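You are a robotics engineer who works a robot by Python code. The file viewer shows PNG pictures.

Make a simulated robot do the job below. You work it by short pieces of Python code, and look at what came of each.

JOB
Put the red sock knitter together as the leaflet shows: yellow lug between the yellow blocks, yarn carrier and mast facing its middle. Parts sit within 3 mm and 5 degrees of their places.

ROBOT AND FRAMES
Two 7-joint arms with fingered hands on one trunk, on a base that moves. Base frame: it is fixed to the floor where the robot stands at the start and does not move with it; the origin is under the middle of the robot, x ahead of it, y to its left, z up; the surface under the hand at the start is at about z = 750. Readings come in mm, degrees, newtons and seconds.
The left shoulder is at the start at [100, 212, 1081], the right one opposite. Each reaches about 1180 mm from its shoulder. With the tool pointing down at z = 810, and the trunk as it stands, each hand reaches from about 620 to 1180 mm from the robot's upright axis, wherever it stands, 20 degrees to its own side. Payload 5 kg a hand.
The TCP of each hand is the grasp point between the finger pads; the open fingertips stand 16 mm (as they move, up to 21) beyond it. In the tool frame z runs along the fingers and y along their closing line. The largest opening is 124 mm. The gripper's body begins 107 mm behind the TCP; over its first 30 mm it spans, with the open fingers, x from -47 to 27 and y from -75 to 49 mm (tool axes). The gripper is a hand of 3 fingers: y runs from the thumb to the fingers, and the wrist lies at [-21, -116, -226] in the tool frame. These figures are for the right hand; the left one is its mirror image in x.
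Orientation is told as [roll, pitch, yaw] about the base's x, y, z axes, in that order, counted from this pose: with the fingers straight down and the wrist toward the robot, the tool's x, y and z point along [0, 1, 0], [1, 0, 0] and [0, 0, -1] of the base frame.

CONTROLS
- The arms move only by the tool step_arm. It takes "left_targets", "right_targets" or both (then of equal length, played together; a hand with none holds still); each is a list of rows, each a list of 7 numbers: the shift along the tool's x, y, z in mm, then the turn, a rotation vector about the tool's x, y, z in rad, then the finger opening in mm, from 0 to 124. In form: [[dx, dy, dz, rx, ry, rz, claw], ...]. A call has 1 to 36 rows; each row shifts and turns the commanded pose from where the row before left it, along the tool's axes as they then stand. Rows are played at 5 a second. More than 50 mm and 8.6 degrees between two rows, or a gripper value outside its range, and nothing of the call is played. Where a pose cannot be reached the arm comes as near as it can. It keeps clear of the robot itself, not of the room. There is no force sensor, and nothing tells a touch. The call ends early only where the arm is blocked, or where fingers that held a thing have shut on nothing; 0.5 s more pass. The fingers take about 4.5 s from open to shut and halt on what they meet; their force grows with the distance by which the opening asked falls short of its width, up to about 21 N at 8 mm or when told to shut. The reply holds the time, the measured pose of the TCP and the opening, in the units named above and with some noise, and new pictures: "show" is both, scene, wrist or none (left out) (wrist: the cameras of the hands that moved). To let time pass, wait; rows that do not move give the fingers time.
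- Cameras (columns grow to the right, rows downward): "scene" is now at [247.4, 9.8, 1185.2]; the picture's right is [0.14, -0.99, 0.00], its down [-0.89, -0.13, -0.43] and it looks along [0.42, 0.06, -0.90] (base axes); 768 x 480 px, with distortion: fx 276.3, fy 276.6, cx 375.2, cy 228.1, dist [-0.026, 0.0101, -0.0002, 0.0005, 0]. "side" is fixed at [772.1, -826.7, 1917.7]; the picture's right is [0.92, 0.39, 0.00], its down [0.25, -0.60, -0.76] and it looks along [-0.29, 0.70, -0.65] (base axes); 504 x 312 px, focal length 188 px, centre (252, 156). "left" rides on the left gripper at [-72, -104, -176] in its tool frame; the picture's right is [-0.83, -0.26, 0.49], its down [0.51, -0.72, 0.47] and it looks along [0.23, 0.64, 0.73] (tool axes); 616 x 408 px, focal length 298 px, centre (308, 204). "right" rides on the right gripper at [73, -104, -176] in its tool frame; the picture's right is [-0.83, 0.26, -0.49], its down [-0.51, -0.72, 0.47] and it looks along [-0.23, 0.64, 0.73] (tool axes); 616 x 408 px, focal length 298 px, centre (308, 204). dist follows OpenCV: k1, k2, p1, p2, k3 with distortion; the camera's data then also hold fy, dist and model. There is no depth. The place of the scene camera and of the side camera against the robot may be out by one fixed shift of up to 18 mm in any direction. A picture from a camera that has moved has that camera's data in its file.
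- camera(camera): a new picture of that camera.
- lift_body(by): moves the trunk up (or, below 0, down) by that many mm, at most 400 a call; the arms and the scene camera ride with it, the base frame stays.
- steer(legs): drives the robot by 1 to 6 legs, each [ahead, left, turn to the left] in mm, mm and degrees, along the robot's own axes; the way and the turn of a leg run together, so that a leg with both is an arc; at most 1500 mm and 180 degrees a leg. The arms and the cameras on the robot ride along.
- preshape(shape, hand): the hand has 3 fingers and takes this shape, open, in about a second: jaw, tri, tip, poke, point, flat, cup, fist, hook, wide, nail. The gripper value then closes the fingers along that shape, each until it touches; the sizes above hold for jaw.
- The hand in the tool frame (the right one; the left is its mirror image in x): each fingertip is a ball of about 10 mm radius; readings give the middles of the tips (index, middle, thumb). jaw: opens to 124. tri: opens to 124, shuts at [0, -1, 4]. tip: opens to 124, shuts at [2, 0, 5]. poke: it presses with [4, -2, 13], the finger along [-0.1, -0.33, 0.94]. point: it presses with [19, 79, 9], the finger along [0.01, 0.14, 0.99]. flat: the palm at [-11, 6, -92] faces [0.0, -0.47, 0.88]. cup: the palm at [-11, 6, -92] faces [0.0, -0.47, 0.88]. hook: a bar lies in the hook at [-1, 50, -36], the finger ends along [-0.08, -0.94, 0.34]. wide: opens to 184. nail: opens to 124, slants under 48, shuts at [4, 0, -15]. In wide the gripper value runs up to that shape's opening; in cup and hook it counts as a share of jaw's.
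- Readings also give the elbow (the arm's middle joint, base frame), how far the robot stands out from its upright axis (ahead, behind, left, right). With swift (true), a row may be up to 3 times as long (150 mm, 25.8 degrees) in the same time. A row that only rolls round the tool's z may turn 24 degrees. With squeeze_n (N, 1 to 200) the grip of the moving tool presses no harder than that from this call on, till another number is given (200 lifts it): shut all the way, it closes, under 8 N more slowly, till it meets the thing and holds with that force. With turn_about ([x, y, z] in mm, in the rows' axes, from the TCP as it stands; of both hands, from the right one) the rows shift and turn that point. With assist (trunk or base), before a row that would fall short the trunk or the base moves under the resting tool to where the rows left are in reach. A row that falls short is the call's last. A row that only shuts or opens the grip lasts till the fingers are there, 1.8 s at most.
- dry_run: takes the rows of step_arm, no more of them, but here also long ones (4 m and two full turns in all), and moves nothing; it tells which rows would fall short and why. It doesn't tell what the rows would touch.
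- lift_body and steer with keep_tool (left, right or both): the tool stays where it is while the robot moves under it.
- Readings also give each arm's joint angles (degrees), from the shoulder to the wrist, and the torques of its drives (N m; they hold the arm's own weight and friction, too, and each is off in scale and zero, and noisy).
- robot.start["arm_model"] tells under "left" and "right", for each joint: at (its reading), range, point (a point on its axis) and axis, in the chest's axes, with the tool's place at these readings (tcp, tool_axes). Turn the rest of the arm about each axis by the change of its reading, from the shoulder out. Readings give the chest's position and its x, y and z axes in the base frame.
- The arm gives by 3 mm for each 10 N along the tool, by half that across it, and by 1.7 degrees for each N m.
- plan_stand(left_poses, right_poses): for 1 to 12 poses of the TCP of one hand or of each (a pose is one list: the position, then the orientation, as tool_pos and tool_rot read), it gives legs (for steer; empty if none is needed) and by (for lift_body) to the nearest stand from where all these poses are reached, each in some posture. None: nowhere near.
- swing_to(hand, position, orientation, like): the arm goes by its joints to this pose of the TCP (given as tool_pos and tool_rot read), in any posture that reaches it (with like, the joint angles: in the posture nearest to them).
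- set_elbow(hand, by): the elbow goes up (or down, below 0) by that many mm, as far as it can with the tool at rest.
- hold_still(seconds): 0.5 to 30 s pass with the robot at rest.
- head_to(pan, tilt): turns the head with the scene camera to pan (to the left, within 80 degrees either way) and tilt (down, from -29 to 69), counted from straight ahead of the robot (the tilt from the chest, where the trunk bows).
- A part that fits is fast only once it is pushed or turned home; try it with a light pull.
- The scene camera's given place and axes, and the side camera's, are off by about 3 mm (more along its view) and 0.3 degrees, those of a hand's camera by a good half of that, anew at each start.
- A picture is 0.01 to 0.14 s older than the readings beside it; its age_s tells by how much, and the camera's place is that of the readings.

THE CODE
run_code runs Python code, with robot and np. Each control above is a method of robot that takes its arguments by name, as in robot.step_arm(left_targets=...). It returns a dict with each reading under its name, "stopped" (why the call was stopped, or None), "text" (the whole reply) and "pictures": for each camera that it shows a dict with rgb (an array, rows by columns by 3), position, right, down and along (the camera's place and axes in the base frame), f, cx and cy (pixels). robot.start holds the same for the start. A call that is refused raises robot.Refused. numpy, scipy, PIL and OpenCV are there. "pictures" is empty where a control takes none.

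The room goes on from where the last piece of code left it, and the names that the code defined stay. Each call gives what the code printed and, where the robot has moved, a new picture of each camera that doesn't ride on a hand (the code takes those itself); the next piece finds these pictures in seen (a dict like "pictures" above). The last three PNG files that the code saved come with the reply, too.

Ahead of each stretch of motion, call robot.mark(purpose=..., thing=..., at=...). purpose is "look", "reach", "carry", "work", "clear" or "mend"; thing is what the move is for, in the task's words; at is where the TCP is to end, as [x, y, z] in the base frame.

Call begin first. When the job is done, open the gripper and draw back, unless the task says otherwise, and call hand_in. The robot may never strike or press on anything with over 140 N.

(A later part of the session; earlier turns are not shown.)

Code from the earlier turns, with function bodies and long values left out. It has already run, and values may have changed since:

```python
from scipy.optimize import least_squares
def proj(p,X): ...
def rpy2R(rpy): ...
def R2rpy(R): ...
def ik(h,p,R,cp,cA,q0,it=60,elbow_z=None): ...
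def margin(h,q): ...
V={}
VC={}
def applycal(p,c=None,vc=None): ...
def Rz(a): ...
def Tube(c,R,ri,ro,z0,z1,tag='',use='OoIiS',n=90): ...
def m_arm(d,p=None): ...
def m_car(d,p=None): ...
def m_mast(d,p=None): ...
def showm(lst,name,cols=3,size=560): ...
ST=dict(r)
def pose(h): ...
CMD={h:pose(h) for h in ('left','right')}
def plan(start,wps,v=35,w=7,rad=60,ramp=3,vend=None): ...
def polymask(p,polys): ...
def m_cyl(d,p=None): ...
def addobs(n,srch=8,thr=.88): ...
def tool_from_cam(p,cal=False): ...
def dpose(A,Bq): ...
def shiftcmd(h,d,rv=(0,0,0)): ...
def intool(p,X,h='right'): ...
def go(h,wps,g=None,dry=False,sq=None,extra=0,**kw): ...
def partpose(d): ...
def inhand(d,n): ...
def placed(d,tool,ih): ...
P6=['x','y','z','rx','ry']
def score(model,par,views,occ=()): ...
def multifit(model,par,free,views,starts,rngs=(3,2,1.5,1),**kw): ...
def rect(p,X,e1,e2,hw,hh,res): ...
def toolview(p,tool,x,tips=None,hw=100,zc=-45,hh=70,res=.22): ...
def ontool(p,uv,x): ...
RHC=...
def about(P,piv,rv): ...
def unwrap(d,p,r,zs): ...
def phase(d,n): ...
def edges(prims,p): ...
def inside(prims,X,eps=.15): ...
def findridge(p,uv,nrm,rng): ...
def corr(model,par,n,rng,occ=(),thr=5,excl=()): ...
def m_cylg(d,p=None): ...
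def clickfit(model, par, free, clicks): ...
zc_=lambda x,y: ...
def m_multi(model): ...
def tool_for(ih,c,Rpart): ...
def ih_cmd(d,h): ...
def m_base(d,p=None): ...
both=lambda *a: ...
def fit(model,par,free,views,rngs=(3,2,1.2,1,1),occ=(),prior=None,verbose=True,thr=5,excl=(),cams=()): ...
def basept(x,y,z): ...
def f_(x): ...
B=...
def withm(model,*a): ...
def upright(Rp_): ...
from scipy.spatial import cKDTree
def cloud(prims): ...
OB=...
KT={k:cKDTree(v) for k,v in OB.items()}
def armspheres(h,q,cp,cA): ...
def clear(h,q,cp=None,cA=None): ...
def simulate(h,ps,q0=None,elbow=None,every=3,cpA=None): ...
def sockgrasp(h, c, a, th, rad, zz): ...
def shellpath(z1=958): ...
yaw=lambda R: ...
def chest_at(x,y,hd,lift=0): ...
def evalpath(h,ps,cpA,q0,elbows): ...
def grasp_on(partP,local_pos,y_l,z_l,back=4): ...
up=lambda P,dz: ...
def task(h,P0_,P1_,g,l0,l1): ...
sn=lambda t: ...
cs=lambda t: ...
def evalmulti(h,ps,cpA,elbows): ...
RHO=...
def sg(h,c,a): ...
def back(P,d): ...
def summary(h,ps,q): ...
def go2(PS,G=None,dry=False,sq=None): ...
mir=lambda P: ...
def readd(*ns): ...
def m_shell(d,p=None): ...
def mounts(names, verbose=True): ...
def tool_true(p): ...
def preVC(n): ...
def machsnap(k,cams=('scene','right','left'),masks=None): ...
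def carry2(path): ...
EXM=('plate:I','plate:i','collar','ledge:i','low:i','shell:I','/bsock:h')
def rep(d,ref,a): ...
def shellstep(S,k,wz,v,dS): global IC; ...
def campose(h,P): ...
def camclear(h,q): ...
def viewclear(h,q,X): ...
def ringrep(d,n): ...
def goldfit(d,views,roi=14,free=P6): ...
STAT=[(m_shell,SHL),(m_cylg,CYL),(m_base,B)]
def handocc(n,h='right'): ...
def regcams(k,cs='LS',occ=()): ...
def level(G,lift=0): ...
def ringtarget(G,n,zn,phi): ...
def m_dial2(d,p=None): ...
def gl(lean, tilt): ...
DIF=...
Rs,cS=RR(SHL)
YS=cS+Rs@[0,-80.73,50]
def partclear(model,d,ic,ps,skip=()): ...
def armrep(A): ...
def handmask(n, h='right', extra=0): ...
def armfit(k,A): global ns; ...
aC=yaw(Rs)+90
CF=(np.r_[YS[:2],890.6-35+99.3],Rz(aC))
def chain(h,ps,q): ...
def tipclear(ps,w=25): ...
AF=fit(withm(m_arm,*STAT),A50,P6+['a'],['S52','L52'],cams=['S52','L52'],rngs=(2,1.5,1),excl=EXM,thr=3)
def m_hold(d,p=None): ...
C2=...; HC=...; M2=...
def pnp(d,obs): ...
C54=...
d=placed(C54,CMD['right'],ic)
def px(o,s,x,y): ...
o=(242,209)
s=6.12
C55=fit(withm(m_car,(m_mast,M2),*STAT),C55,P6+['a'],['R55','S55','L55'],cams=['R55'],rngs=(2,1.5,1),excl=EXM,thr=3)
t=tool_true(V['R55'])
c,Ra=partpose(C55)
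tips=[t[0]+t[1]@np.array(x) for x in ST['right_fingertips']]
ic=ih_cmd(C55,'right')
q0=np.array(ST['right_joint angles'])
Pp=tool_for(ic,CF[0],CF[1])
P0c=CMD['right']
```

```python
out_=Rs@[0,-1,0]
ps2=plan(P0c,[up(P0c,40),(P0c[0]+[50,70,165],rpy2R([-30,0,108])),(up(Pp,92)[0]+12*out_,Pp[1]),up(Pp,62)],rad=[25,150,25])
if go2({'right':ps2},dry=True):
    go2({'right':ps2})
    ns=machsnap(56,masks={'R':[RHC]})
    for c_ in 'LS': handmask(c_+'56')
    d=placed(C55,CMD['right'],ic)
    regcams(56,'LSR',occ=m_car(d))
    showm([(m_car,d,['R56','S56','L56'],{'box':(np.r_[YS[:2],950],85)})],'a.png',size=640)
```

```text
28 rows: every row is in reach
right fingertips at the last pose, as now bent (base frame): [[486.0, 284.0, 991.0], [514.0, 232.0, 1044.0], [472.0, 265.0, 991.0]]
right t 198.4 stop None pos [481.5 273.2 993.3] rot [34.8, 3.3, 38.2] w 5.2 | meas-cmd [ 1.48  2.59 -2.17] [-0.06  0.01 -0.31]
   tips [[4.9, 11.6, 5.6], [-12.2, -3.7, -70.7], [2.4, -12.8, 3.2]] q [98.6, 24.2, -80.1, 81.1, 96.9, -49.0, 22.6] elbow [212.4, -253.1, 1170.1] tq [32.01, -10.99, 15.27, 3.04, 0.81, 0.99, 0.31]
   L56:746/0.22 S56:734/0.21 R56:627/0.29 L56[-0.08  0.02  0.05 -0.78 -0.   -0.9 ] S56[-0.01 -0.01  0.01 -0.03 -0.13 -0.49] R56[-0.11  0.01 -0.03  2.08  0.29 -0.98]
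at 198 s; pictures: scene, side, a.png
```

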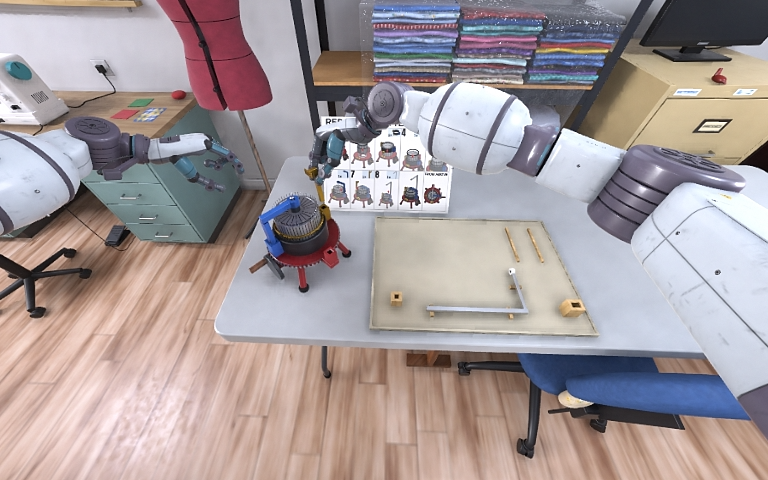

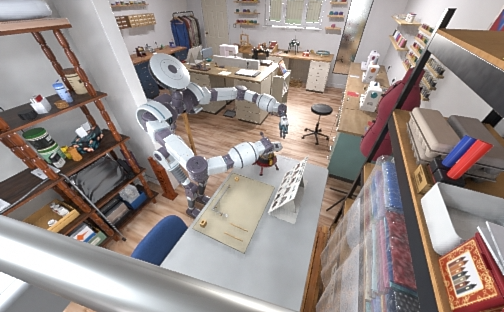

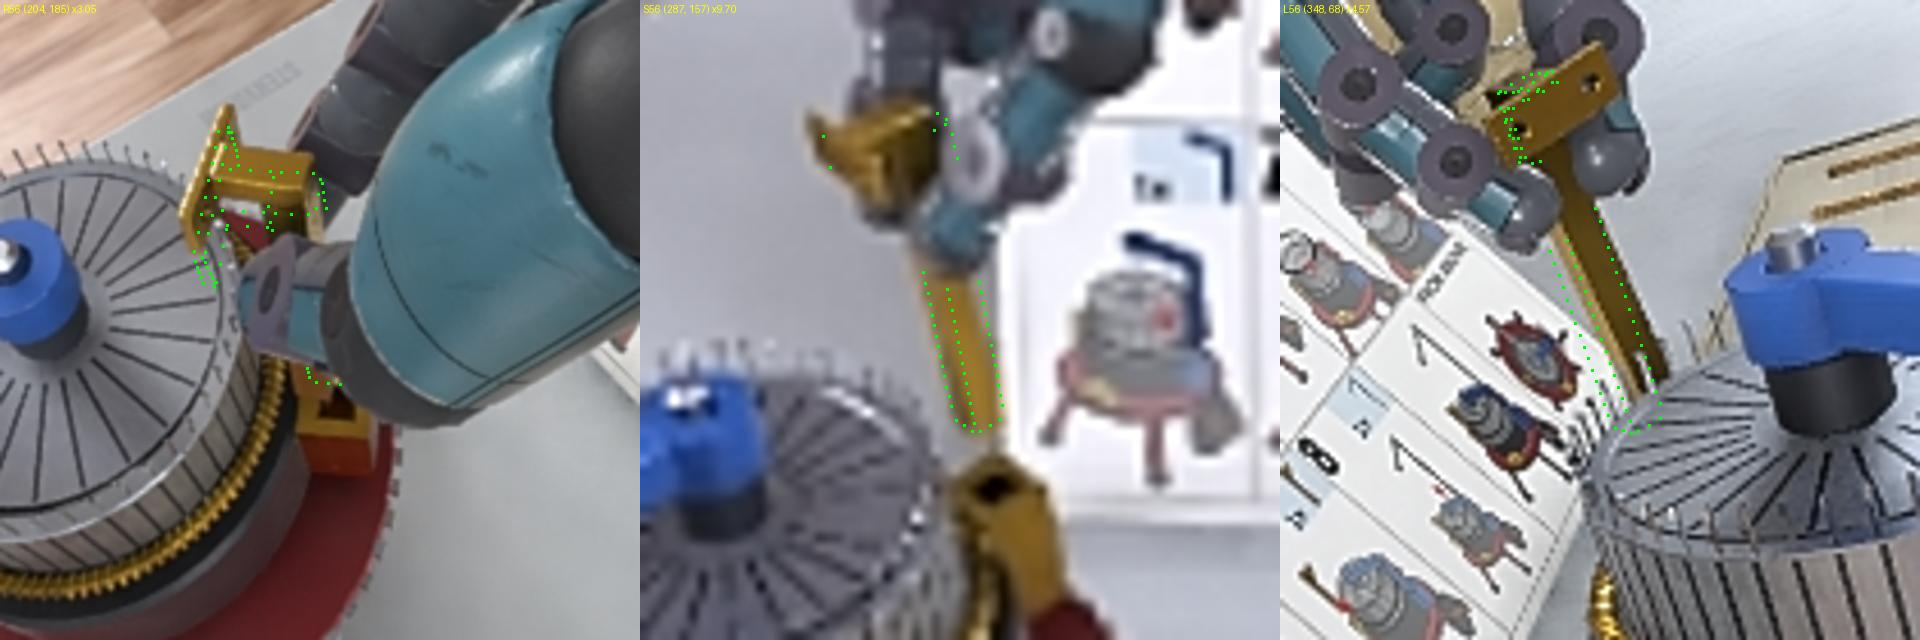

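```python
def seg(a,b,r):
    z=b-a; L=np.linalg.norm(z); z=z/L; x=np.cross(z,[.3,.5,.8]); x/=np.linalg.norm(x)
    return Tube(a,np.c_[x,np.cross(z,x),z],0,r,0,L,'f','O')
def fingers(t,h='right'):
    o=[]
    for i,tp in enumerate(ST[h+'_fingertips']):
        tp=np.array(tp); sg=1 if i<2 else -1
        if i==1 and tp[2]<-30: continue
        ch=[tp+[0,-sg*5,10],tp+[0,sg*12,-20],tp+[0,sg*24,-45],tp+[0,sg*30,-95]]
        o+=[seg(t[0]+t[1]@a,t[0]+t[1]@b,r) for a,b,r in zip(ch,ch[1:],(9.5,13,13))]
    return o
polymask(V['L56'],[mir(RHO)]); V['S56']['mask']=None
o=(204,185);s=3.05; oL=(348,68); sL=4.57; oS=(287,157); sS=9.7
C56=pnp(d,[('R56',(-5,-5,0),px(o,s,313,152)),('R56',(-5,5,0),px(o,s,305,190)),('R56',(18.85,-16,0),px(o,s,224,104)),('R56',(18.85,16,0),px(o,s,179,218)),('R56',(16.6,16,-14),px(o,s,200,252)),
 ('S56',(0,0,-98.4),px(oS,sS,338,432)),('S56',(18.85,-16,0),px(oS,sS,168,116)),('L56',(18.85,16,0),px(oL,sL,322,44)),('L56',(18.85,16,-14),px(oL,sL,338,92)),('L56',(18.85,-16,0),px(oL,sL,208,120)),('L56',(18.85,-16,-14),px(oL,sL,233,170))])
t=tool_true(V['R56']); fg=fingers(t)
C56=fit(withm(m_car,*STAT),C56,P6+['a'],ns,cams=ns,rngs=(3,2,1.5,1),excl=EXM,thr=3,occ=fg)
def carrep(C):
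    c,Ra=partpose(C); f=c+Ra@[0,0,-C['L']]; print('foot-socket',f-YS,end=' '); rep(C,YS,aC)
carrep(C56)
t=tool_true(V['R56']); c,Ra=partpose(C56)
tips=[t[0]+t[1]@np.array(x) for x in ST['right_fingertips']]; print([Ra.T@(x-c) for x in tips], t[0]-CMD['right'][0]); print(t[1].T@Ra)
showm([(withm(m_car,STAT[0]),C56,['R56','S56','L56'],{'box':(np.r_[YS[:2],950],85),'occ':fg+both(*STAT[1:])({},None)})],'a.png',size=640)
```

```text
pnp [ 479.45  277.66 1019.14   -3.42    5.28   -5.46] 1.4465646957888794
x=479.26(0.07), y=276.92(0.08), z=1019.26(0.08), rx=-3.47(0.12), ry=4.42(0.08), a=-6.39(0.20)
   S56:846/0.21 R56:691/0.27 L56:856/0.21 S56[-0.01 -0.01  0.01 -0.03 -0.15 -0.48] R56[-0.1   0.02 -0.02  2.15  0.27 -0.83] L56[-0.08  0.03  0.04 -0.82 -0.07 -0.93]
foot-socket [-5.95 -1.92 30.72] off 1.64 4.03 z 1019.26 axis [4.42 3.46] yaw err -6.41
[array([  2.92, -13.54, -27.86]), array([-53.94,   6.71,  24.15]), array([  0.61,  10.99, -28.41])] [ 0.83  2.87 -2.85]
[[ 0.82 -0.01  0.57]
 [-0.05 -1.    0.04]
 [ 0.57 -0.06 -0.82]]
at 198 s; pictures: a.png
```

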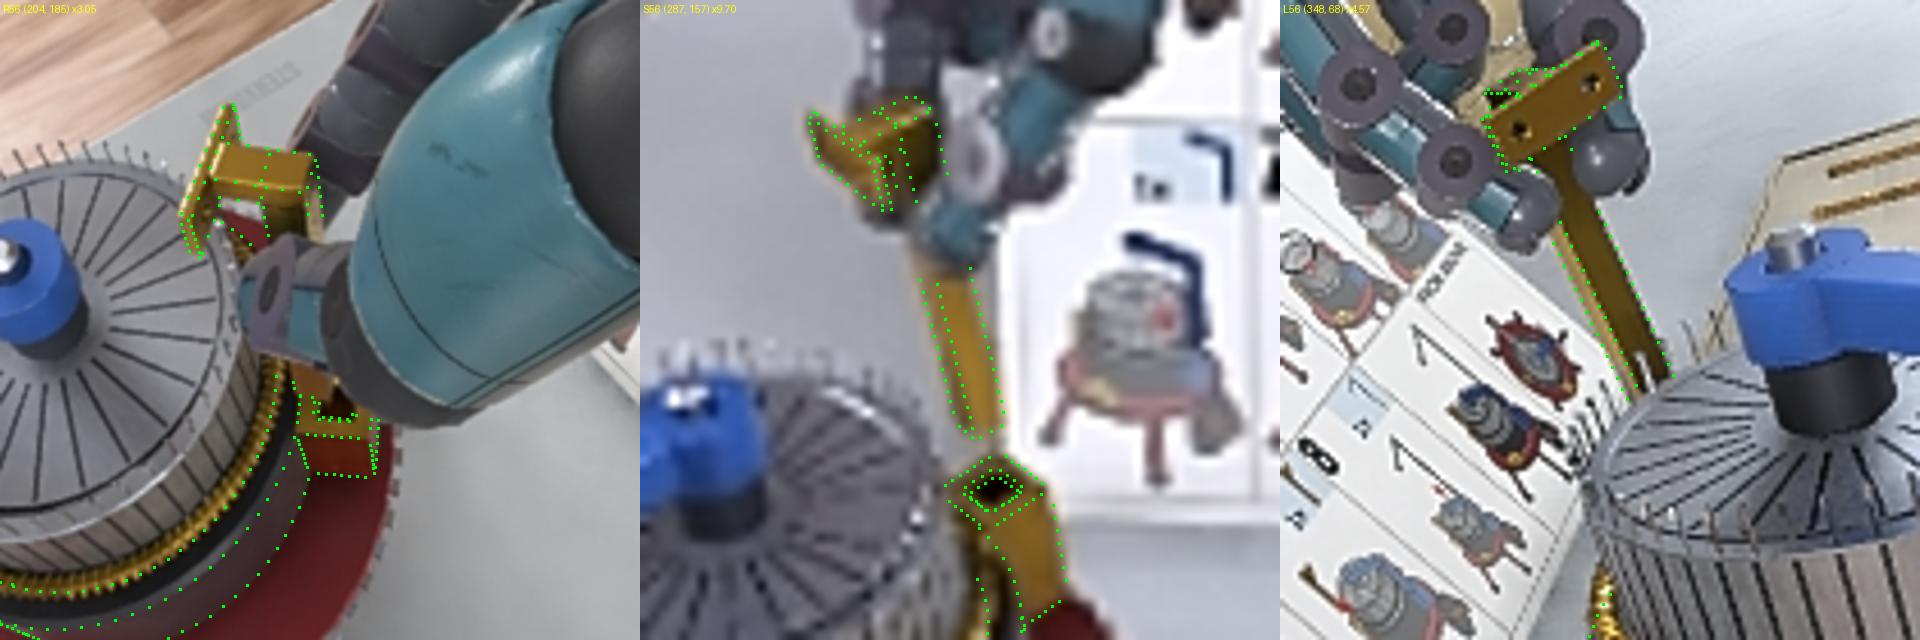

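```python
ic=ih_cmd(C56,'right')
go('right',[tool_for(ic,[YS[0],YS[1],YS[2]+5+C56['L']],Rz(aC))],v=8,w=3,ramp=1)
def carfit(k,C,starts=None):
    global ns
    ns=machsnap(k,masks={'R':[RHC]}); d=placed(C,CMD['right'],ic)
    fg=fingers((CMD['right'][0]+[.8,2.9,-2.8],CMD['right'][1]))
    regcams(k,'LSR',occ=m_car(d)+fg); fg=fingers(tool_true(V['R%d'%k]))
    Cn=multifit(withm(m_car,*STAT),d,P6+['a'],ns,starts or [{},{'x':1,'y':1,'rx':-2,'ry':2,'a':-2},{'x':-1,'y':-1,'rx':2,'ry':-2,'a':2}],rngs=(4,3,2,1.5,1),excl=EXM,thr=3,occ=fg); carrep(Cn)
    t=tool_true(V['R%d'%k]); c,Ra=partpose(Cn); print([Ra.T@(t[0]+t[1]@np.array(x)-c) for x in ST['right_fingertips'][::2]]); print(t[1].T@Ra)
    showm([(withm(m_car,STAT[0]),Cn,ns,{'box':(np.r_[YS[:2],935],75),'occ':fg+both(*STAT[1:])({},None)})],'a.png',size=640)
    return Cn
C57=carfit(57,C56)
```

```text
right t 199.9 stop None pos [482.5 269.8 967.7] rot [34.7, -2.6, 44.5] w 5.2 | meas-cmd [ 1.75  1.45 -2.32] [ 0.09 -0.24 -0.41]
   tips [[4.9, 11.6, 5.6], [-12.2, -3.7, -70.7], [2.4, -12.8, 3.2]] q [93.9, 23.8, -76.5, 78.8, 100.5, -47.8, 8.3] elbow [202.4, -251.1, 1137.6] tq [31.64, -10.81, 14.72, 4.53, 0.99, 0.91, 0.31]
   L57:749/0.21 S57:723/0.21 R57:622/0.30 L57[-0.08  0.02  0.05 -0.66  0.05 -0.77] S57[-0.01 -0.01  0.02  0.   -0.09 -0.53] R57[-0.13 -0.11  0.    0.82  1.02 -0.75]
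x=478.24(0.05), y=273.19(0.07), z=994.13(0.07), rx=0.02(0.11), ry=-0.21(0.10), a=-0.42(0.20)
   S57:838/0.22 R57:698/0.30 L57:842/0.20 
foot-socket [0.98 0.33 5.11] off 0.61 0.30 z 994.13 axis [-0.21 -0.02] yaw err -0.42
[array([  2.96, -13.68, -27.96]), array([  0.56,  10.85, -28.53])]
[[ 0.82 -0.01  0.57]
 [-0.04 -1.    0.05]
 [ 0.57 -0.06 -0.82]]
at 200 s; pictures: scene, side, a.png
```

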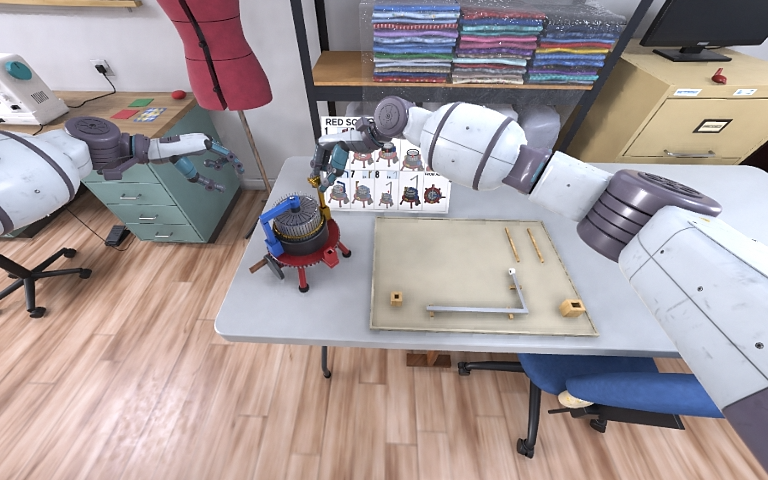

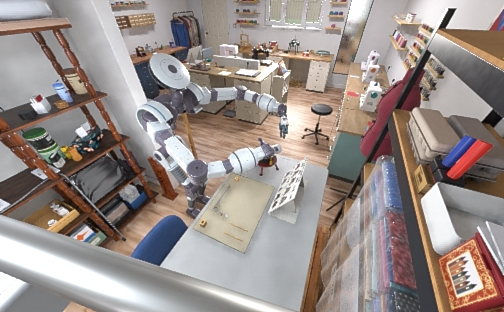

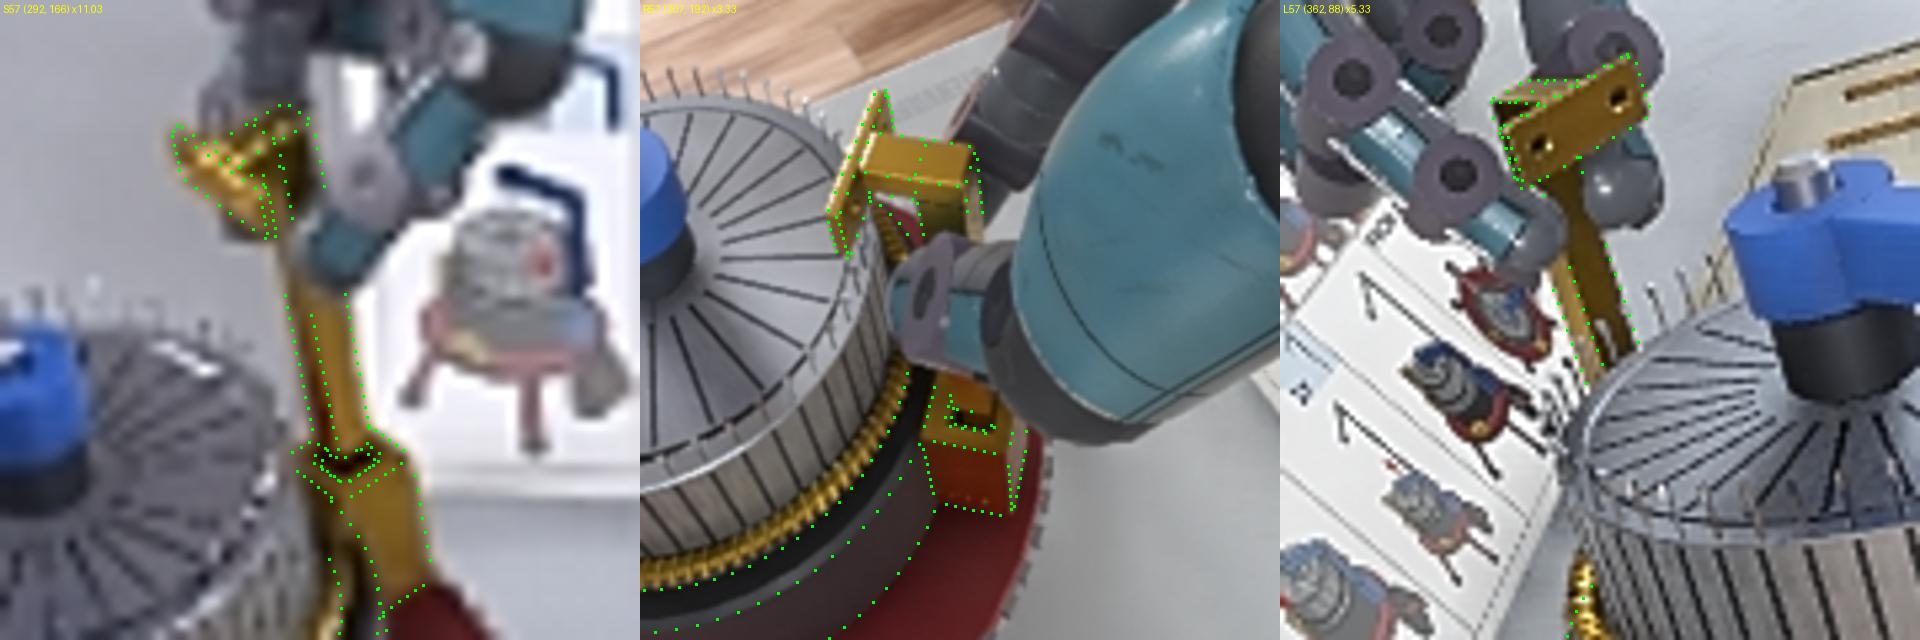

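```python
ic=ih_cmd(C57,'right')
p,R=CMD['right']; dv=np.array([-.8,-.3,0])
go2({'right':[(p+dv+[0,0,z],R) for z in (-2,-4.5,-7,-9,-11)]})
C58=carfit(58,C57,starts=[{},{'z':3},{'z':6}])
```

```text
right t 201.2 stop None pos [482.  270.2 956.5] rot [34.8, -2.5, 44.4] w 5.2 | meas-cmd [ 2.05  2.15 -2.52] [ 0.09 -0.1  -0.51]
   tips [[4.9, 11.6, 5.6], [-12.2, -3.7, -70.7], [2.4, -12.8, 3.2]] q [93.2, 23.7, -76.5, 78.5, 100.3, -47.4, 7.8] elbow [198.8, -251.9, 1128.6] tq [30.98, -11.11, 14.48, 4.89, 0.99, 0.88, 0.28]
   L58:743/0.21 S58:731/0.23 R58:603/0.31 L58[-0.07  0.03  0.04 -0.88 -0.05 -0.94] S58[-0.01 -0.01  0.01 -0.03 -0.12 -0.51] R58[-0.13 -0.05 -0.07 -0.06 -0.73 -2.02]
x=477.29(0.05), y=272.80(0.07), z=984.33(0.07), rx=0.14(0.13), ry=-0.03(0.11), a=0.15(0.21)
   S58:839/0.22 R58:671/0.30 L58:828/0.20 
foot-socket [ 0.08  0.19 -4.69] off -0.34 -0.10 z 984.33 axis [-0.25 -0.17] yaw err -0.28
[array([  3.03, -13.73, -28.21]), array([  0.71,  10.8 , -28.69])]
[[ 0.82 -0.01  0.57]
 [-0.05 -1.    0.04]
 [ 0.57 -0.06 -0.82]]
at 201 s; pictures: scene, side, a.png
```

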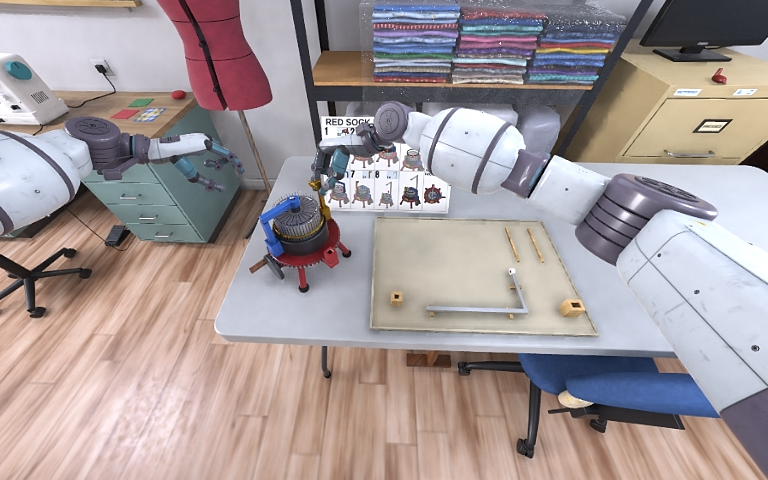

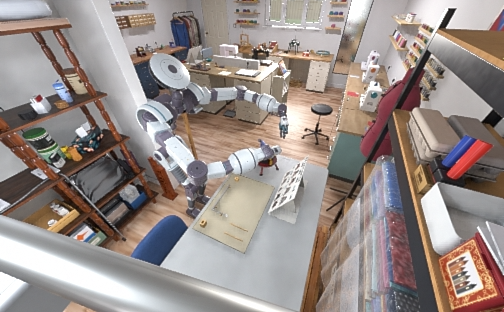

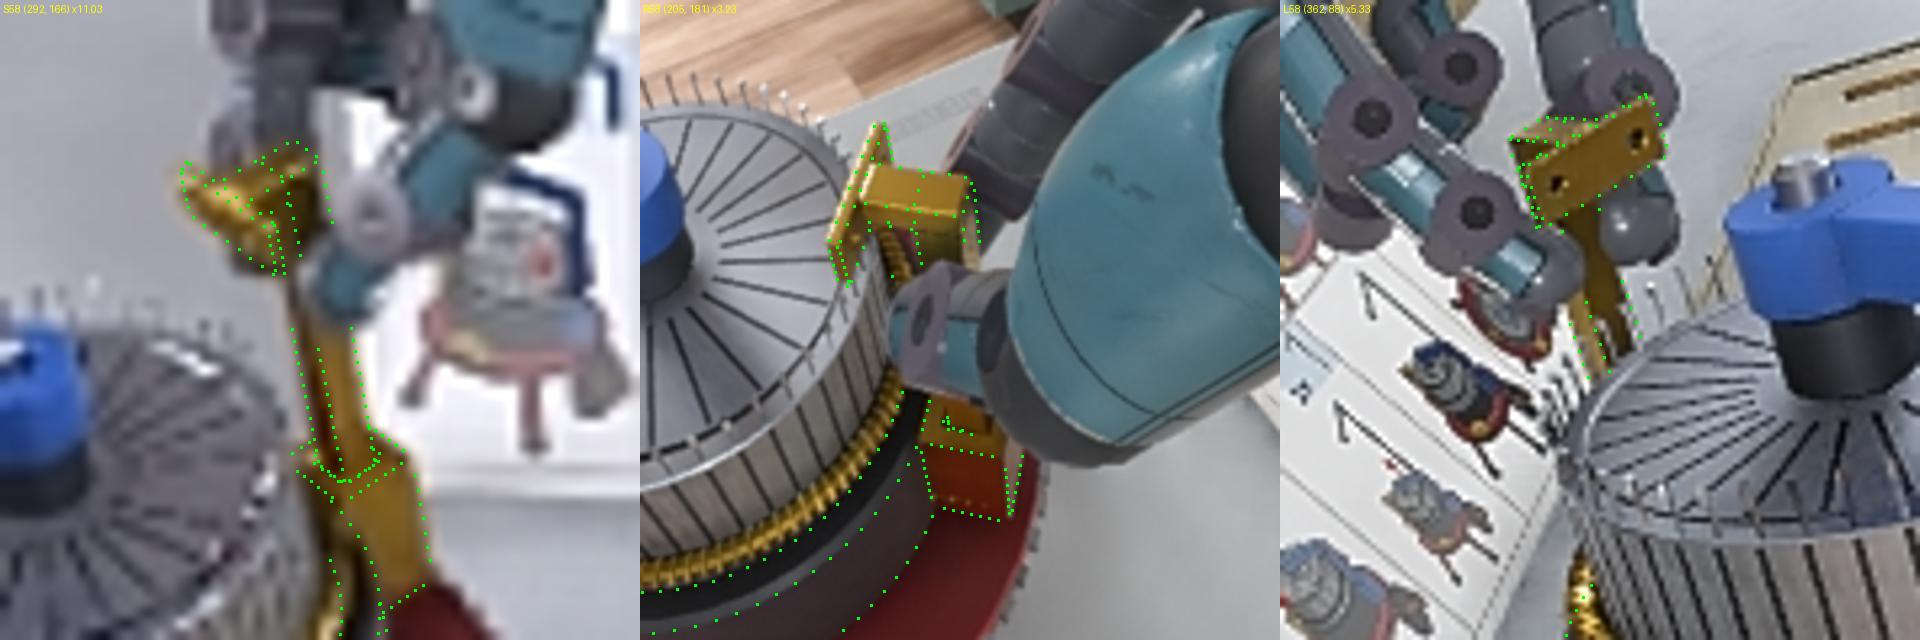

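```python
ic=ih_cmd(C58,'right')
go('right',[(CMD['right'][0]+[.2,0,-23],CMD['right'][1])],v=5,ramp=1)
C59=carfit(59,C58,starts=[{},{'z':2},{'z':4}])
```

```text
right t 202.9 stop None pos [482.4 269.6 933.5] rot [34.7, -2.5, 44.4] w 5.2 | meas-cmd [ 2.25  1.55 -2.52] [ 0.02 -0.17 -0.51]
   tips [[4.9, 11.6, 5.6], [-12.2, -3.7, -70.7], [2.4, -12.8, 3.2]] q [92.1, 23.4, -77.3, 77.4, 100.7, -46.2, 6.0] elbow [199.3, -247.6, 1118.8] tq [31.79, -11.1, 14.66, 5.01, 1.15, 0.81, 0.31]
   L59:748/0.22 S59:730/0.23 R59:557/0.32 L59[-0.06  0.03  0.05 -0.86 -0.03 -0.83] S59[-0.02 -0.01  0.02 -0.19 -0.07 -0.41] R59[-0.18 -0.07 -0.02  0.54  1.15 -0.76]
x=477.26(0.07), y=272.82(0.08), z=960.12(0.09), rx=-0.69(0.27), ry=-0.84(0.37), a=-1.26(0.25)
   S59:815/0.24 R59:621/0.32 L59:813/0.22 
foot-socket [  1.51  -0.99 -28.87] off -0.36 -0.08 z 960.12 axis [-1.09  0.53] yaw err -1.54
[array([  3.2 , -13.62, -28.14]), array([  0.35,  10.85, -28.63])]
[[ 0.81  0.    0.59]
 [-0.02 -1.    0.04]
 [ 0.58 -0.05 -0.81]]
at 203 s; pictures: scene, side, a.png
```

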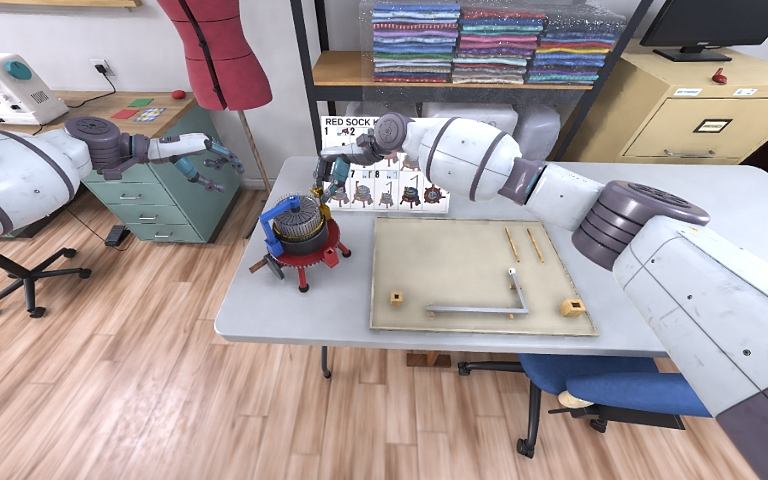

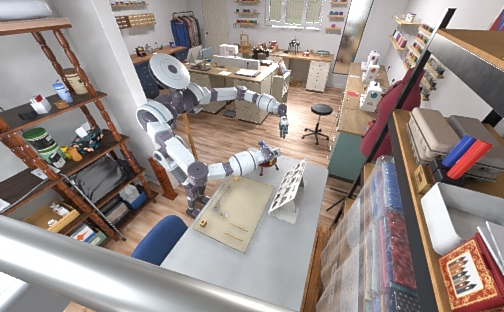

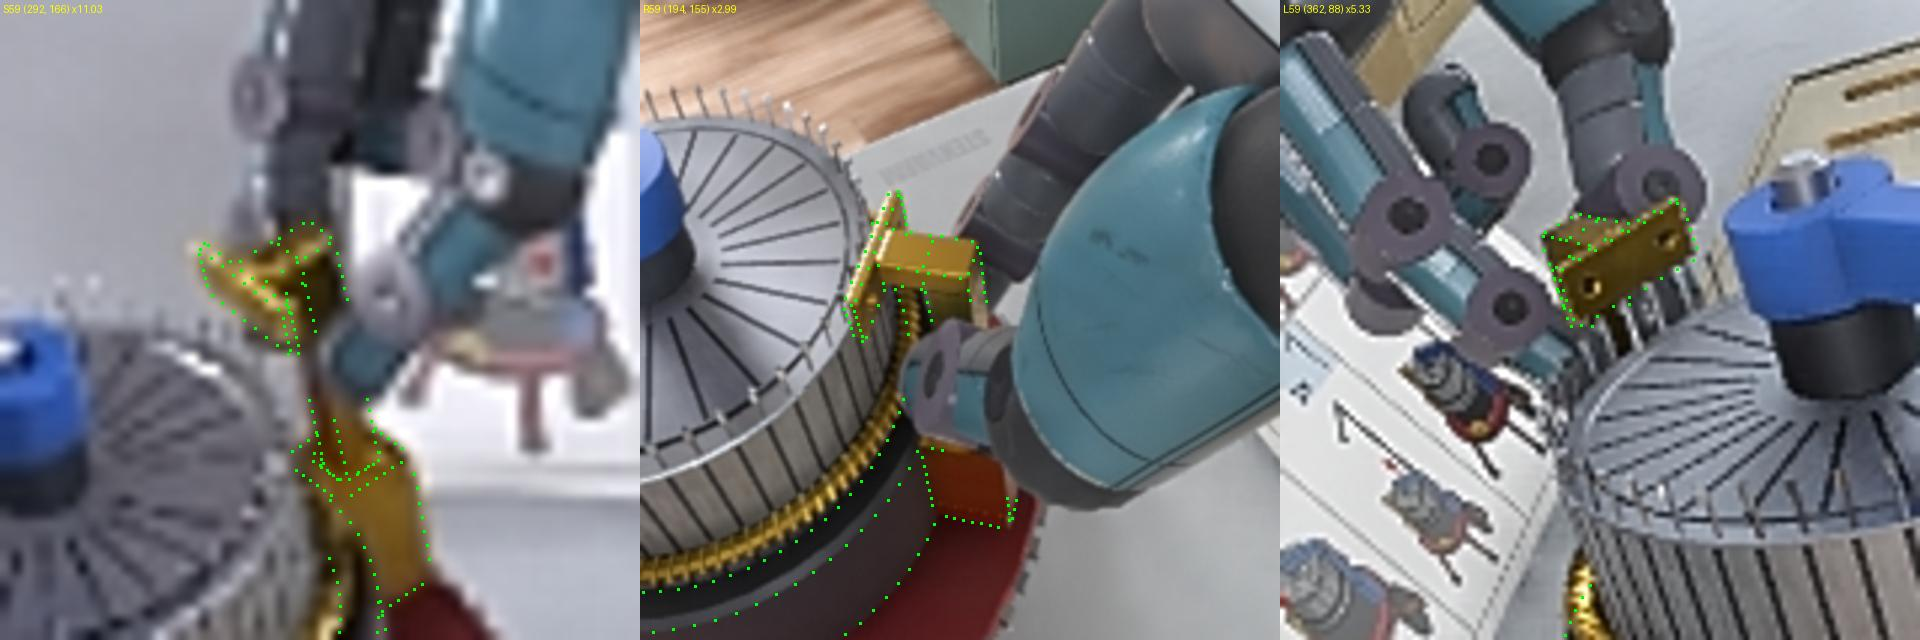

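```python
go('right',[up(CMD['right'],-9)],v=3.5,ramp=1)
C60=carfit(60,C58,starts=[{},{'z':2},{'z':4},{'z':7}])
```

```text
right t 204.1 stop None pos [483.2 270.1 927.1] rot [34.9, -2.6, 44.5] w 5.3 | meas-cmd [3.05 2.05 0.08] [ 0.23 -0.1  -0.4 ]
   tips [[4.9, 11.6, 5.6], [-12.2, -3.7, -70.7], [2.9, -12.9, 3.6]] q [91.5, 23.3, -77.1, 77.0, 100.6, -46.0, 5.4] elbow [194.8, -244.7, 1113.1] tq [27.77, -10.96, 12.27, 3.36, 0.45, 0.33, 0.08]
   L60:737/0.22 S60:734/0.21 R60:567/0.34 L60[-0.07  0.04  0.03 -1.02 -0.01 -0.57] S60[-0.02 -0.01  0.01 -0.13 -0.1  -0.46] R60[-0.08 -0.04  0.01 -0.76 -0.16 -0.  ]
x=476.92(0.07), y=274.07(0.09), z=954.64(0.10), rx=-0.85(0.30), ry=0.45(0.38), a=-0.81(0.22)
   S60:820/0.23 R60:618/0.31 L60:806/0.23 
foot-socket [ -1.05  -0.   -34.37] off -0.70 1.18 z 954.64 axis [0.2  0.69] yaw err -1.08
[array([  2.24, -13.72, -28.57]), array([  0.24,  10.84, -29.55])]
[[ 0.82  0.01  0.57]
 [-0.03 -1.    0.06]
 [ 0.57 -0.07 -0.82]]
at 204 s; pictures: scene, side, a.png
```

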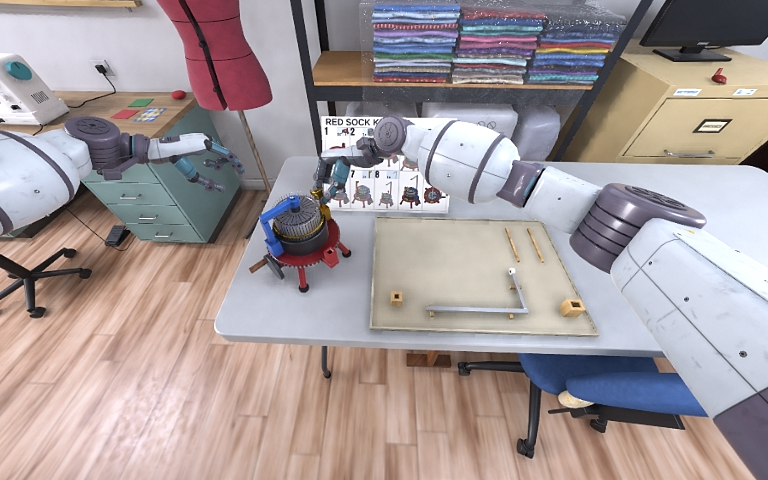

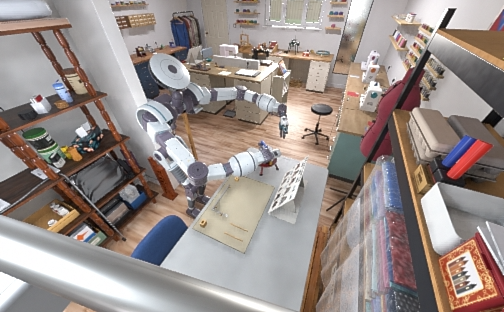

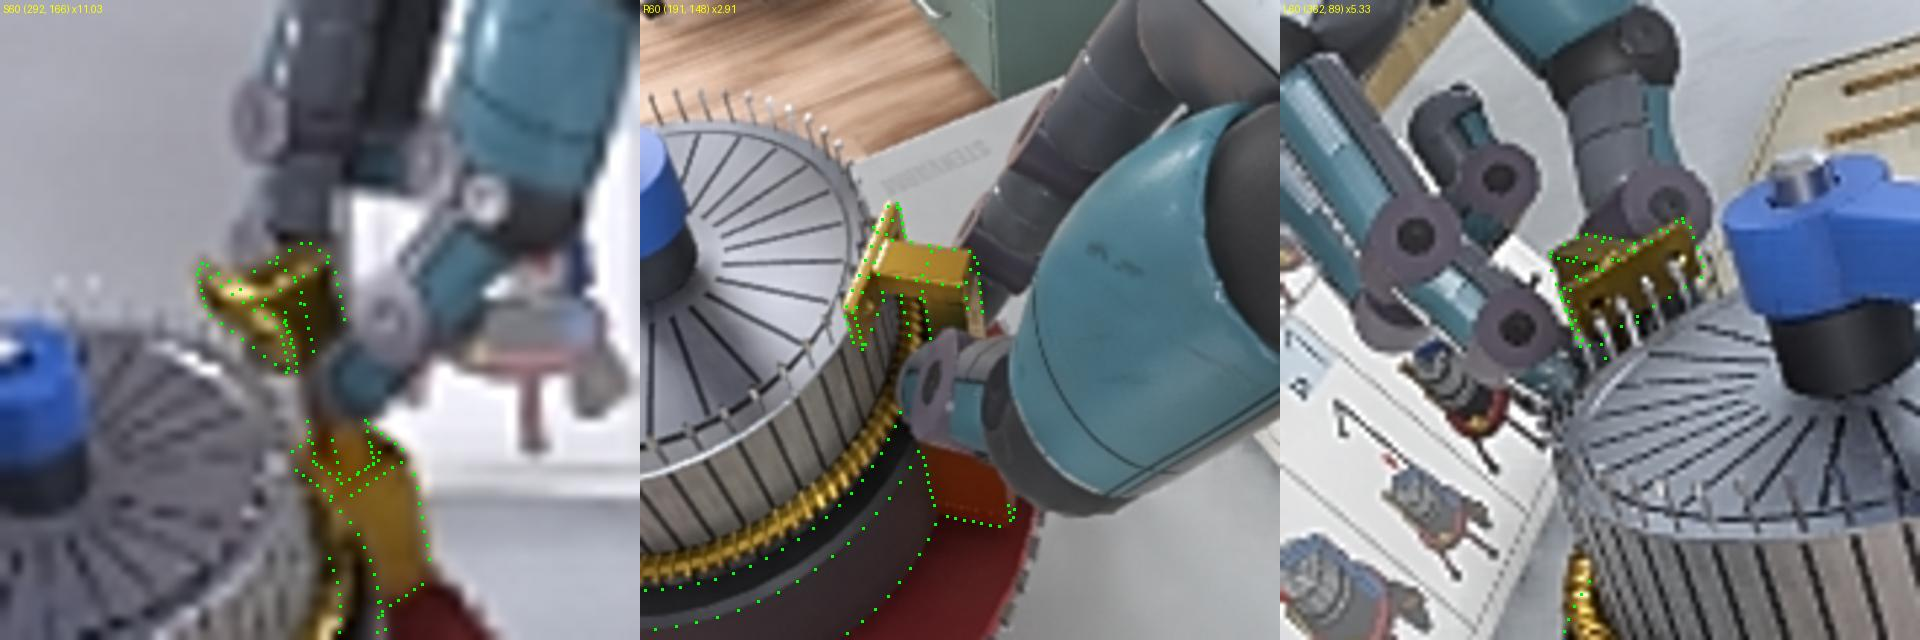

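```python
cpA0=(np.array(ST['chest position']),ST['chest axes']); cpA=cpA0
OB['dial']=np.r_[cloud(m_dial2(DIF)),cloud(m_arm(AF)),cloud(m_car(C60))]; KT['dial']=cKDTree(OB['dial'])
MP=partpose(M2); RS=basept(-117.45,0,0); print(RS,MP, {k:round(float(v),2) for k,v in B.items() if np.isscalar(v)})
MF=(np.r_[RS[:2],842],Rz(B['a']))
qL=np.array(ST['left_joint angles']); qR=np.array(ST['right_joint angles'])
for h,q0 in (('left',qL),('right',qR)):
  for th in (30,45,60,75,90):
    g=([0,0,140],[1,0,0],[0,-sn(th),-cs(th)])
    Pg=grasp_on(MP,*g); Pp=grasp_on(MF,*g)
    ps=plan(CMD[h],[up(CMD[h],60),up(Pg,180),Pg]); q1,s1=chain(h,ps,q0)
    ps2=plan(Pg,[up(Pg,150),up(Pp,70),Pp]); q2,s2=chain(h,ps2,q1)
    print(h,th,len(ps),s1,'\n    ',len(ps2),s2)
```

```text
[338.75 240.75 840.33] (array([238.97,   0.82, 773.52]), array([[ 1.  , -0.01, -0.03],
       [-0.03,  0.  , -1.  ],
       [ 0.01,  1.  ,  0.  ]])) {'x': 418.4, 'y': 327.06, 'z': 840.33, 'a': 47.3, 'ri': 42.74, 'ro': 96.61, 't': 13.54, 'rc': 49.28, 'hc': 11.83, 'br': 84.91, 'by': 13.83, 'bh': 15.58, 'bl': 18.3, 'bw': 10.35, 'sr': 117.44, 'sh': 34.16, 'sw': 22.87, 'so': 10.6, 'so2': 13.58, 'sd': 1.71}
left 30 29 m(-54, 2, 23) c(35, 'table', 22, 28) cam(44, 0) el[ 172.  118. 1123.] q[  95.  -23. -119.   72.   46. -115.   77.] 
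     23 m(-54, 2, 3) c(44, 'table', 22, 0) cam(91, 0) el[ 116.  667. 1302.] q[ 120.   48. -114.  136.   34.  -87.  154.]
left 45 29 m(0, 2, 23) c(48, 'table', 22, 28) cam(44, 0) el[ 175.  117. 1132.] q[  96.  -23. -117.   75.   47. -114.   86.] 
     23 m(0, 2, 0) c(56, 'table', 22, 0) cam(91, 20) el[  70.  705. 1224.] q[ 105.   55. -106.  139.   14.  -84.  158.]
left 60 29 m(0, 6, 21) c(62, 'table', 22, 28) cam(44, 0) el[ 203.  174. 1139.] q[  98.  -16. -114.   86.   45. -106.   96.] 
     23 m(0, 6, 5) c(70, 'table', 22, 0) cam(89, 22) el[  17.  725. 1151.] q[ 87.  59. -95. 139.  -7. -79. 164.]
left 75 29 m(5, 6, 22) c(71, 'table', 22, 28) cam(44, 0) el[ 212.  245. 1109.] q[  94.   -7. -108.   96.   36. -101.  101.] 
     23 m(0, 7, 20) c(77, 'dial', 19, 22) cam(86, 20) el[ -40.  728. 1082.] q[ 66.  60. -80. 136. -28. -71. 172.]
left 90 29 m(15, 6, 22) c(74, 'table', 22, 28) cam(44, 0) el[ 214.  309. 1093.] q[  92.    1. -106.  103.   29.  -91.  108.] 
     23 m(0, 7, 18) c(67, 'machine', 19, 22) cam(87, 18) el[-169.  669.  941.] q[ 29.  48. -43. 131. -48. -51. 172.]
right 30 23 m(0, 5, 16) c(27, 'table', 19, 22) cam(78, 0) el[-227. -531. 1086.] q[ 14.  69. -30. 110. 154. -13. -36.] 
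     23 m(4, 5, 4) c(35, 'table', 19, 0) cam(80, 0) el[ 233. -218. 1233.] q[109.  20. -96. 119.  35. -84.  47.]
right 45 23 m(14, 4, 15) c(48, 'table', 22, 22) cam(78, 0) el[-165. -554. 1167.] q[ 46.  79. -66. 117.   5.  -5. 112.] 
     23 m(5, 4, 9) c(56, 'table', 22, 0) cam(87, 19) el[ 244. -171. 1236.] q[ 109.   14. -102.  119.   26.  -95.   46.]
right 60 23 m(9, 4, 15) c(59, 'dial', 22, 0) cam(78, 0) el[-137. -554. 1190.] q[ 68.  79. -87. 124.  13. -23. 100.] 
     23 m(2, 4, 9) c(70, 'table', 22, 0) cam(80, 19) el[ 248. -128. 1223.] q[ 108.    9. -107.  118.   16. -105.   41.]
right 75 23 m(5, 4, 15) c(59, 'dial', 22, 0) cam(78, 0) el[-106. -546. 1184.] q[ 77.  76. -93. 129.  16. -43.  92.] 
     23 m(0, 6, 17) c(79, 'table', 22, 0) cam(76, 19) el[ 251.  -77. 1236.] q[ 111.    2. -116.  115.   10. -113.   40.]
right 90 23 m(3, 4, 15) c(59, 'dial', 22, 0) cam(78, 0) el[ -57. -527. 1173.] q[  84.   70. -100.  131.   15.  -63.   87.] 
     23 m(0, 6, 12) c(73, 'machine', 19, 22) cam(86, 19) el[ 218.   72. 1354.] q[ 127.  -17. -137.  111.   28. -114.   60.]
at 204 s; pictures: none, as the robot has not moved
```

```python
import itertools,time
def bestq(h,P,cp,seeds,elbows):
    o=[]
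    for q0 in seeds:
        for eb in elbows:
            q,e,pts=ik(h,*P,*cp,q0,elbow_z=eb,it=40)
            if e<1:
                global cpA; cpA=cp
                o.append((min(margin(h,q)[0],clear(h,q,*cp)[0]/1.5,camclear(h,q)-10),eb,q))
    return max(o,key=lambda a:a[0]) if o else (-99,0,None)
t0=time.time(); res=[]
seeds={'right':([np.array([77,76,-93,129,16,-43,92.])],[np.array([108,9,-107,118,16,-105,41.])]),'left':([np.array([92,1,-106,103,29,-91,108.])],[np.array([87,59,-95,130,-7,-79,150.])])}
for h,ths,ys,hds in (('right',(75,),(20,120,220,320),(0,-20,-40)),('left',(78,90),(20,120,220,320),(-20,0,20))):
  for th,x,y,hd,lf in itertools.product(ths,(-291,-375),ys,hds,(0,90)):
    g=([0,0,135],[1,0,0],[0,-sn(th),-cs(th)]); cp=chest_at(x,y,hd,lf)
    a=bestq(h,grasp_on(MP,*g),cp,seeds[h][0],(1000,1100,1200)); b=bestq(h,up(grasp_on(MF,*g),45),cp,seeds[h][1],(1000,1100,1200,1300))
    res.append((round(min(a[0],b[0])),h,th,x,y,hd,lf,round(a[0]),a[1],round(b[0]),b[1],None if b[2] is None else b[2].round()))
print(time.time()-t0)
for h in ('right','left'):
    for r_ in sorted([r_ for r_ in res if r_[1]==h],key=lambda r_:-r_[0])[:10]: print(r_)
    print('here',[r_ for r_ in res if r_[1]==h and r_[4:6]==(120,0)])
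```

```text
6.258843421936035
(35, 'right', 75, -375, 320, -20, 90, 47, 1000, 35, 1000, array([ 62.,  12., -72., 109., -29., -71., -13.]))
(30, 'right', 75, -375, 220, 0, 90, 38, 1000, 30, 1000, array([ 60.,  18., -67., 112., -34., -85.,  -9.]))
(29, 'right', 75, -375, 320, -20, 0, 46, 1000, 29, 1100, array([ 92.,  14., -92., 115., -10., -86.,   6.]))
(28, 'right', 75, -291, 220, -20, 90, 37, 1000, 28, 1000, array([ 63.,   5., -84., 113., -34., -86.,  -9.]))
(28, 'right', 75, -375, 120, 0, 90, 33, 1000, 28, 1000, array([ 62.,   7., -70., 103., -37., -87.,  -9.]))
(26, 'right', 75, -375, 220, -20, 90, 47, 1000, 26, 1100, array([ 80.,   3., -93., 102., -22., -85.,   5.]))
(25, 'right', 75, -291, 320, -40, 90, 47, 1000, 25, 1000, array([ 63.,   2., -87., 111., -29., -71., -14.]))
(25, 'right', 75, -375, 220, -20, 0, 39, 1000, 25, 1000, array([ 78.,   2., -82., 108., -20., -87.,  -8.]))
(25, 'right', 75, -375, 320, 0, 90, 45, 1200, 25, 1000, array([ 54.,  28., -59., 119., -31., -78., -11.]))
(24, 'right', 75, -291, 320, -20, 90, 44, 1000, 24, 1000, array([ 61.,  17., -79., 120., -32., -80., -11.]))
here [(6, 'right', 75, -291, 120, 0, 0, 15, 1000, 6, 1000, array([  78.,    8.,  -83.,  117.,  -25., -109.,   -4.])), (17, 'right', 75, -291, 120, 0, 90, 24, 1000, 17, 1000, array([ 62.,   9., -79., 112., -38., -98.,  -6.])), (17, 'right', 75, -375, 120, 0, 0, 25, 1000, 17, 1000, array([ 77.,   9., -77., 108., -23., -98.,  -5.])), (28, 'right', 75, -375, 120, 0, 90, 33, 1000, 28, 1000, array([ 62.,   7., -70., 103., -37., -87.,  -9.]))]
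(24, 'left', 78, -375, 20, 0, 90, 28, 1200, 24, 1000, array([ 23.,  41., -20., 120., -18., -35., 140.]))
(20, 'left', 78, -375, 120, 0, 90, 20, 1100, 22, 1000, array([ 34.,  40., -38., 121., -29., -47., 150.]))
(18, 'left', 78, -291, 20, 20, 90, 18, 1000, 23, 1000, array([ 39.,  39., -47., 121., -20., -36., 141.]))
(17, 'left', 78, -375, 20, -20, 90, 27, 1200, 17, 1000, array([ -5.,  32.,  15., 127., -14., -30., 133.]))
(16, 'left', 78, -375, 20, 0, 0, 27, 1200, 16, 1000, array([ 34.,  55., -30., 128., -14., -46., 150.]))
(16, 'left', 78, -375, 220, -20, 90, 26, 1200, 16, 1000, array([ 19.,  42., -24., 128., -37., -59., 155.]))
(15, 'left', 78, -291, 20, 0, 90, 25, 1200, 15, 1000, array([  9.,  40., -13., 129., -21., -34., 138.]))
(15, 'left', 78, -291, 20, 20, 0, 15, 1000, 15, 1000, array([ 58.,  47., -60., 129., -15., -47., 151.]))
(15, 'left', 78, -375, 20, 20, 0, 15, 1000, 23, 1000, array([ 65.,  41., -62., 118., -11., -44., 149.]))
(15, 'left', 78, -375, 120, -20, 90, 27, 1200, 15, 1000, array([  3.,  38.,  -3., 129., -30., -44., 147.]))
here [(5, 'left', 78, -291, 120, 0, 0, 15, 1100, 5, 1000, array([ 43.,  54., -50., 139., -26., -64., 157.])), (14, 'left', 78, -291, 120, 0, 90, 19, 1100, 14, 1000, array([ 23.,  42., -36., 130., -34., -50., 151.])), (15, 'left', 78, -375, 120, 0, 0, 20, 1100, 15, 1000, array([ 51.,  51., -51., 129., -20., -59., 156.])), (20, 'left', 78, -375, 120, 0, 90, 20, 1100, 22, 1000, array([ 34.,  40., -38., 121., -29., -47., 150.])), (-99, 'left', 90, -291, 120, 0, 0, 24, 1100, -99, 0, None), (-99, 'left', 90, -291, 120, 0, 90, 26, 1100, -99, 0, None), (-99, 'left', 90, -375, 120, 0, 0, 26, 1100, -99, 0, None), (-99, 'left', 90, -375, 120, 0, 90, 26, 1100, -99, 0, None)]
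at 204 s; pictures: none, as the robot has not moved
```

```python
cpA=(cpA0[0]+[0,0,90],cpA0[1]); Ps=up(CMD['right'],93)
print(V['S60']['position'])
for th,gz in ((75,135),(80,135),(80,115)):
    g=([0,0,gz],[1,0,0],[0,-sn(th),-cs(th)])
    Pg=grasp_on(MP,*g); Pp=grasp_on(MF,*g)
    ps=plan(Ps,[(Pg[0]+[10,10,120],Pg[1]),Pg]); q1,s1=chain('right',ps,qR)
    print(th,gz,len(ps),s1)
    for eb in (None,1080,1020,980):
        qq=q1 if eb is None else ik('right',*Pg,*cpA,q1,elbow_z=eb)[0]
        ps2=plan(Pg,[up(Pg,80),up(Pp,80),Pp],rad=[50,30]); q2,s2=chain('right',ps2,qq)
        S_=armspheres('right',q2,*cpA); a=V['S60']['position']+[0,0,90]; b=np.r_[RS[:2],880]; u=(b-a)/np.linalg.norm(b-a)
        print('    ',eb,len(ps2),s2,'view',round((np.linalg.norm(np.cross(S_[:,:3]-a,u),axis=1)-S_[:,3]).min()))
```

```text
[ -72.96  124.09 1415.65]
75 135 20 m(15, 4, 14) c(71, 'table', 22, 19) cam(79, 0) el[-100. -527. 1213.] q[ 62.  70. -86. 120.   6. -40.  95.]
     None 21 m(2, 6, 15) c(79, 'dial', 19, 20) cam(71, 17) el[ 220. -102. 1194.] q[  94.    5. -113.  108.   -8. -110.   31.] view -30
     1080 21 m(10, 4, 6) c(79, 'dial', 19, 20) cam(54, 16) el[ 106. -140. 1025.] q[  68.   10.  -87.  108.  -34. -100.    4.] view 26
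     1020 21 m(10, 4, 6) c(79, 'dial', 19, 20) cam(51, 16) el[  70. -135.  993.] q[ 61.  10. -81. 108. -39. -96.  -2.] view 26
     980 21 m(10, 4, 6) c(79, 'dial', 19, 20) cam(49, 16) el[  41. -128.  971.] q[ 57.   9. -77. 108. -43. -93.  -6.] view 26
80 135 20 m(14, 4, 14) c(72, 'table', 22, 19) cam(79, 0) el[ -85. -522. 1211.] q[ 66.  68. -89. 121.   6. -46.  93.]
     None 21 m(0, 6, 14) c(77, 'dial', 19, 20) cam(67, 16) el[ 207. -104. 1163.] q[  90.    6. -111.  106.  -16. -111.   25.] view -13
     1080 21 m(9, 6, 14) c(77, 'dial', 19, 20) cam(53, 16) el[ 110. -136. 1029.] q[  68.   10.  -90.  106.  -38. -101.    3.] view 28
     1020 21 m(10, 4, 5) c(77, 'dial', 19, 20) cam(50, 16) el[  71. -134.  994.] q[ 62.  10. -84. 106. -43. -96.  -2.] view 28
     980 21 m(10, 4, 5) c(77, 'dial', 19, 20) cam(48, 16) el[  41. -128.  971.] q[ 57.   9. -79. 106. -47. -92.  -6.] view 28
80 115 20 m(14, 4, 13) c(72, 'table', 22, 19) cam(79, 0) el[ -74. -514. 1201.] q[ 66.  66. -90. 122.   6. -49.  94.]
     None 21 m(0, 6, 15) c(68, 'machine', 19, 20) cam(70, 17) el[ 214.  -89. 1179.] q[  92.    4. -116.  105.  -12. -112.   30.] view -14
     1080 21 m(9, 6, 14) c(68, 'machine', 19, 20) cam(56, 16) el[ 113. -136. 1032.] q[  69.   10.  -93.  105.  -37. -101.    6.] view 30
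     1020 21 m(11, 4, 5) c(68, 'machine', 19, 20) cam(52, 16) el[  71. -135.  994.] q[ 62.  10. -85. 105. -43. -96.   0.] view 30
     980 21 m(11, 4, 5) c(68, 'machine', 19, 20) cam(50, 16) el[  39. -130.  970.] q[ 57.   9. -80. 105. -48. -92.  -4.] view 30
at 204 s; pictures: none, as the robot has not moved
```

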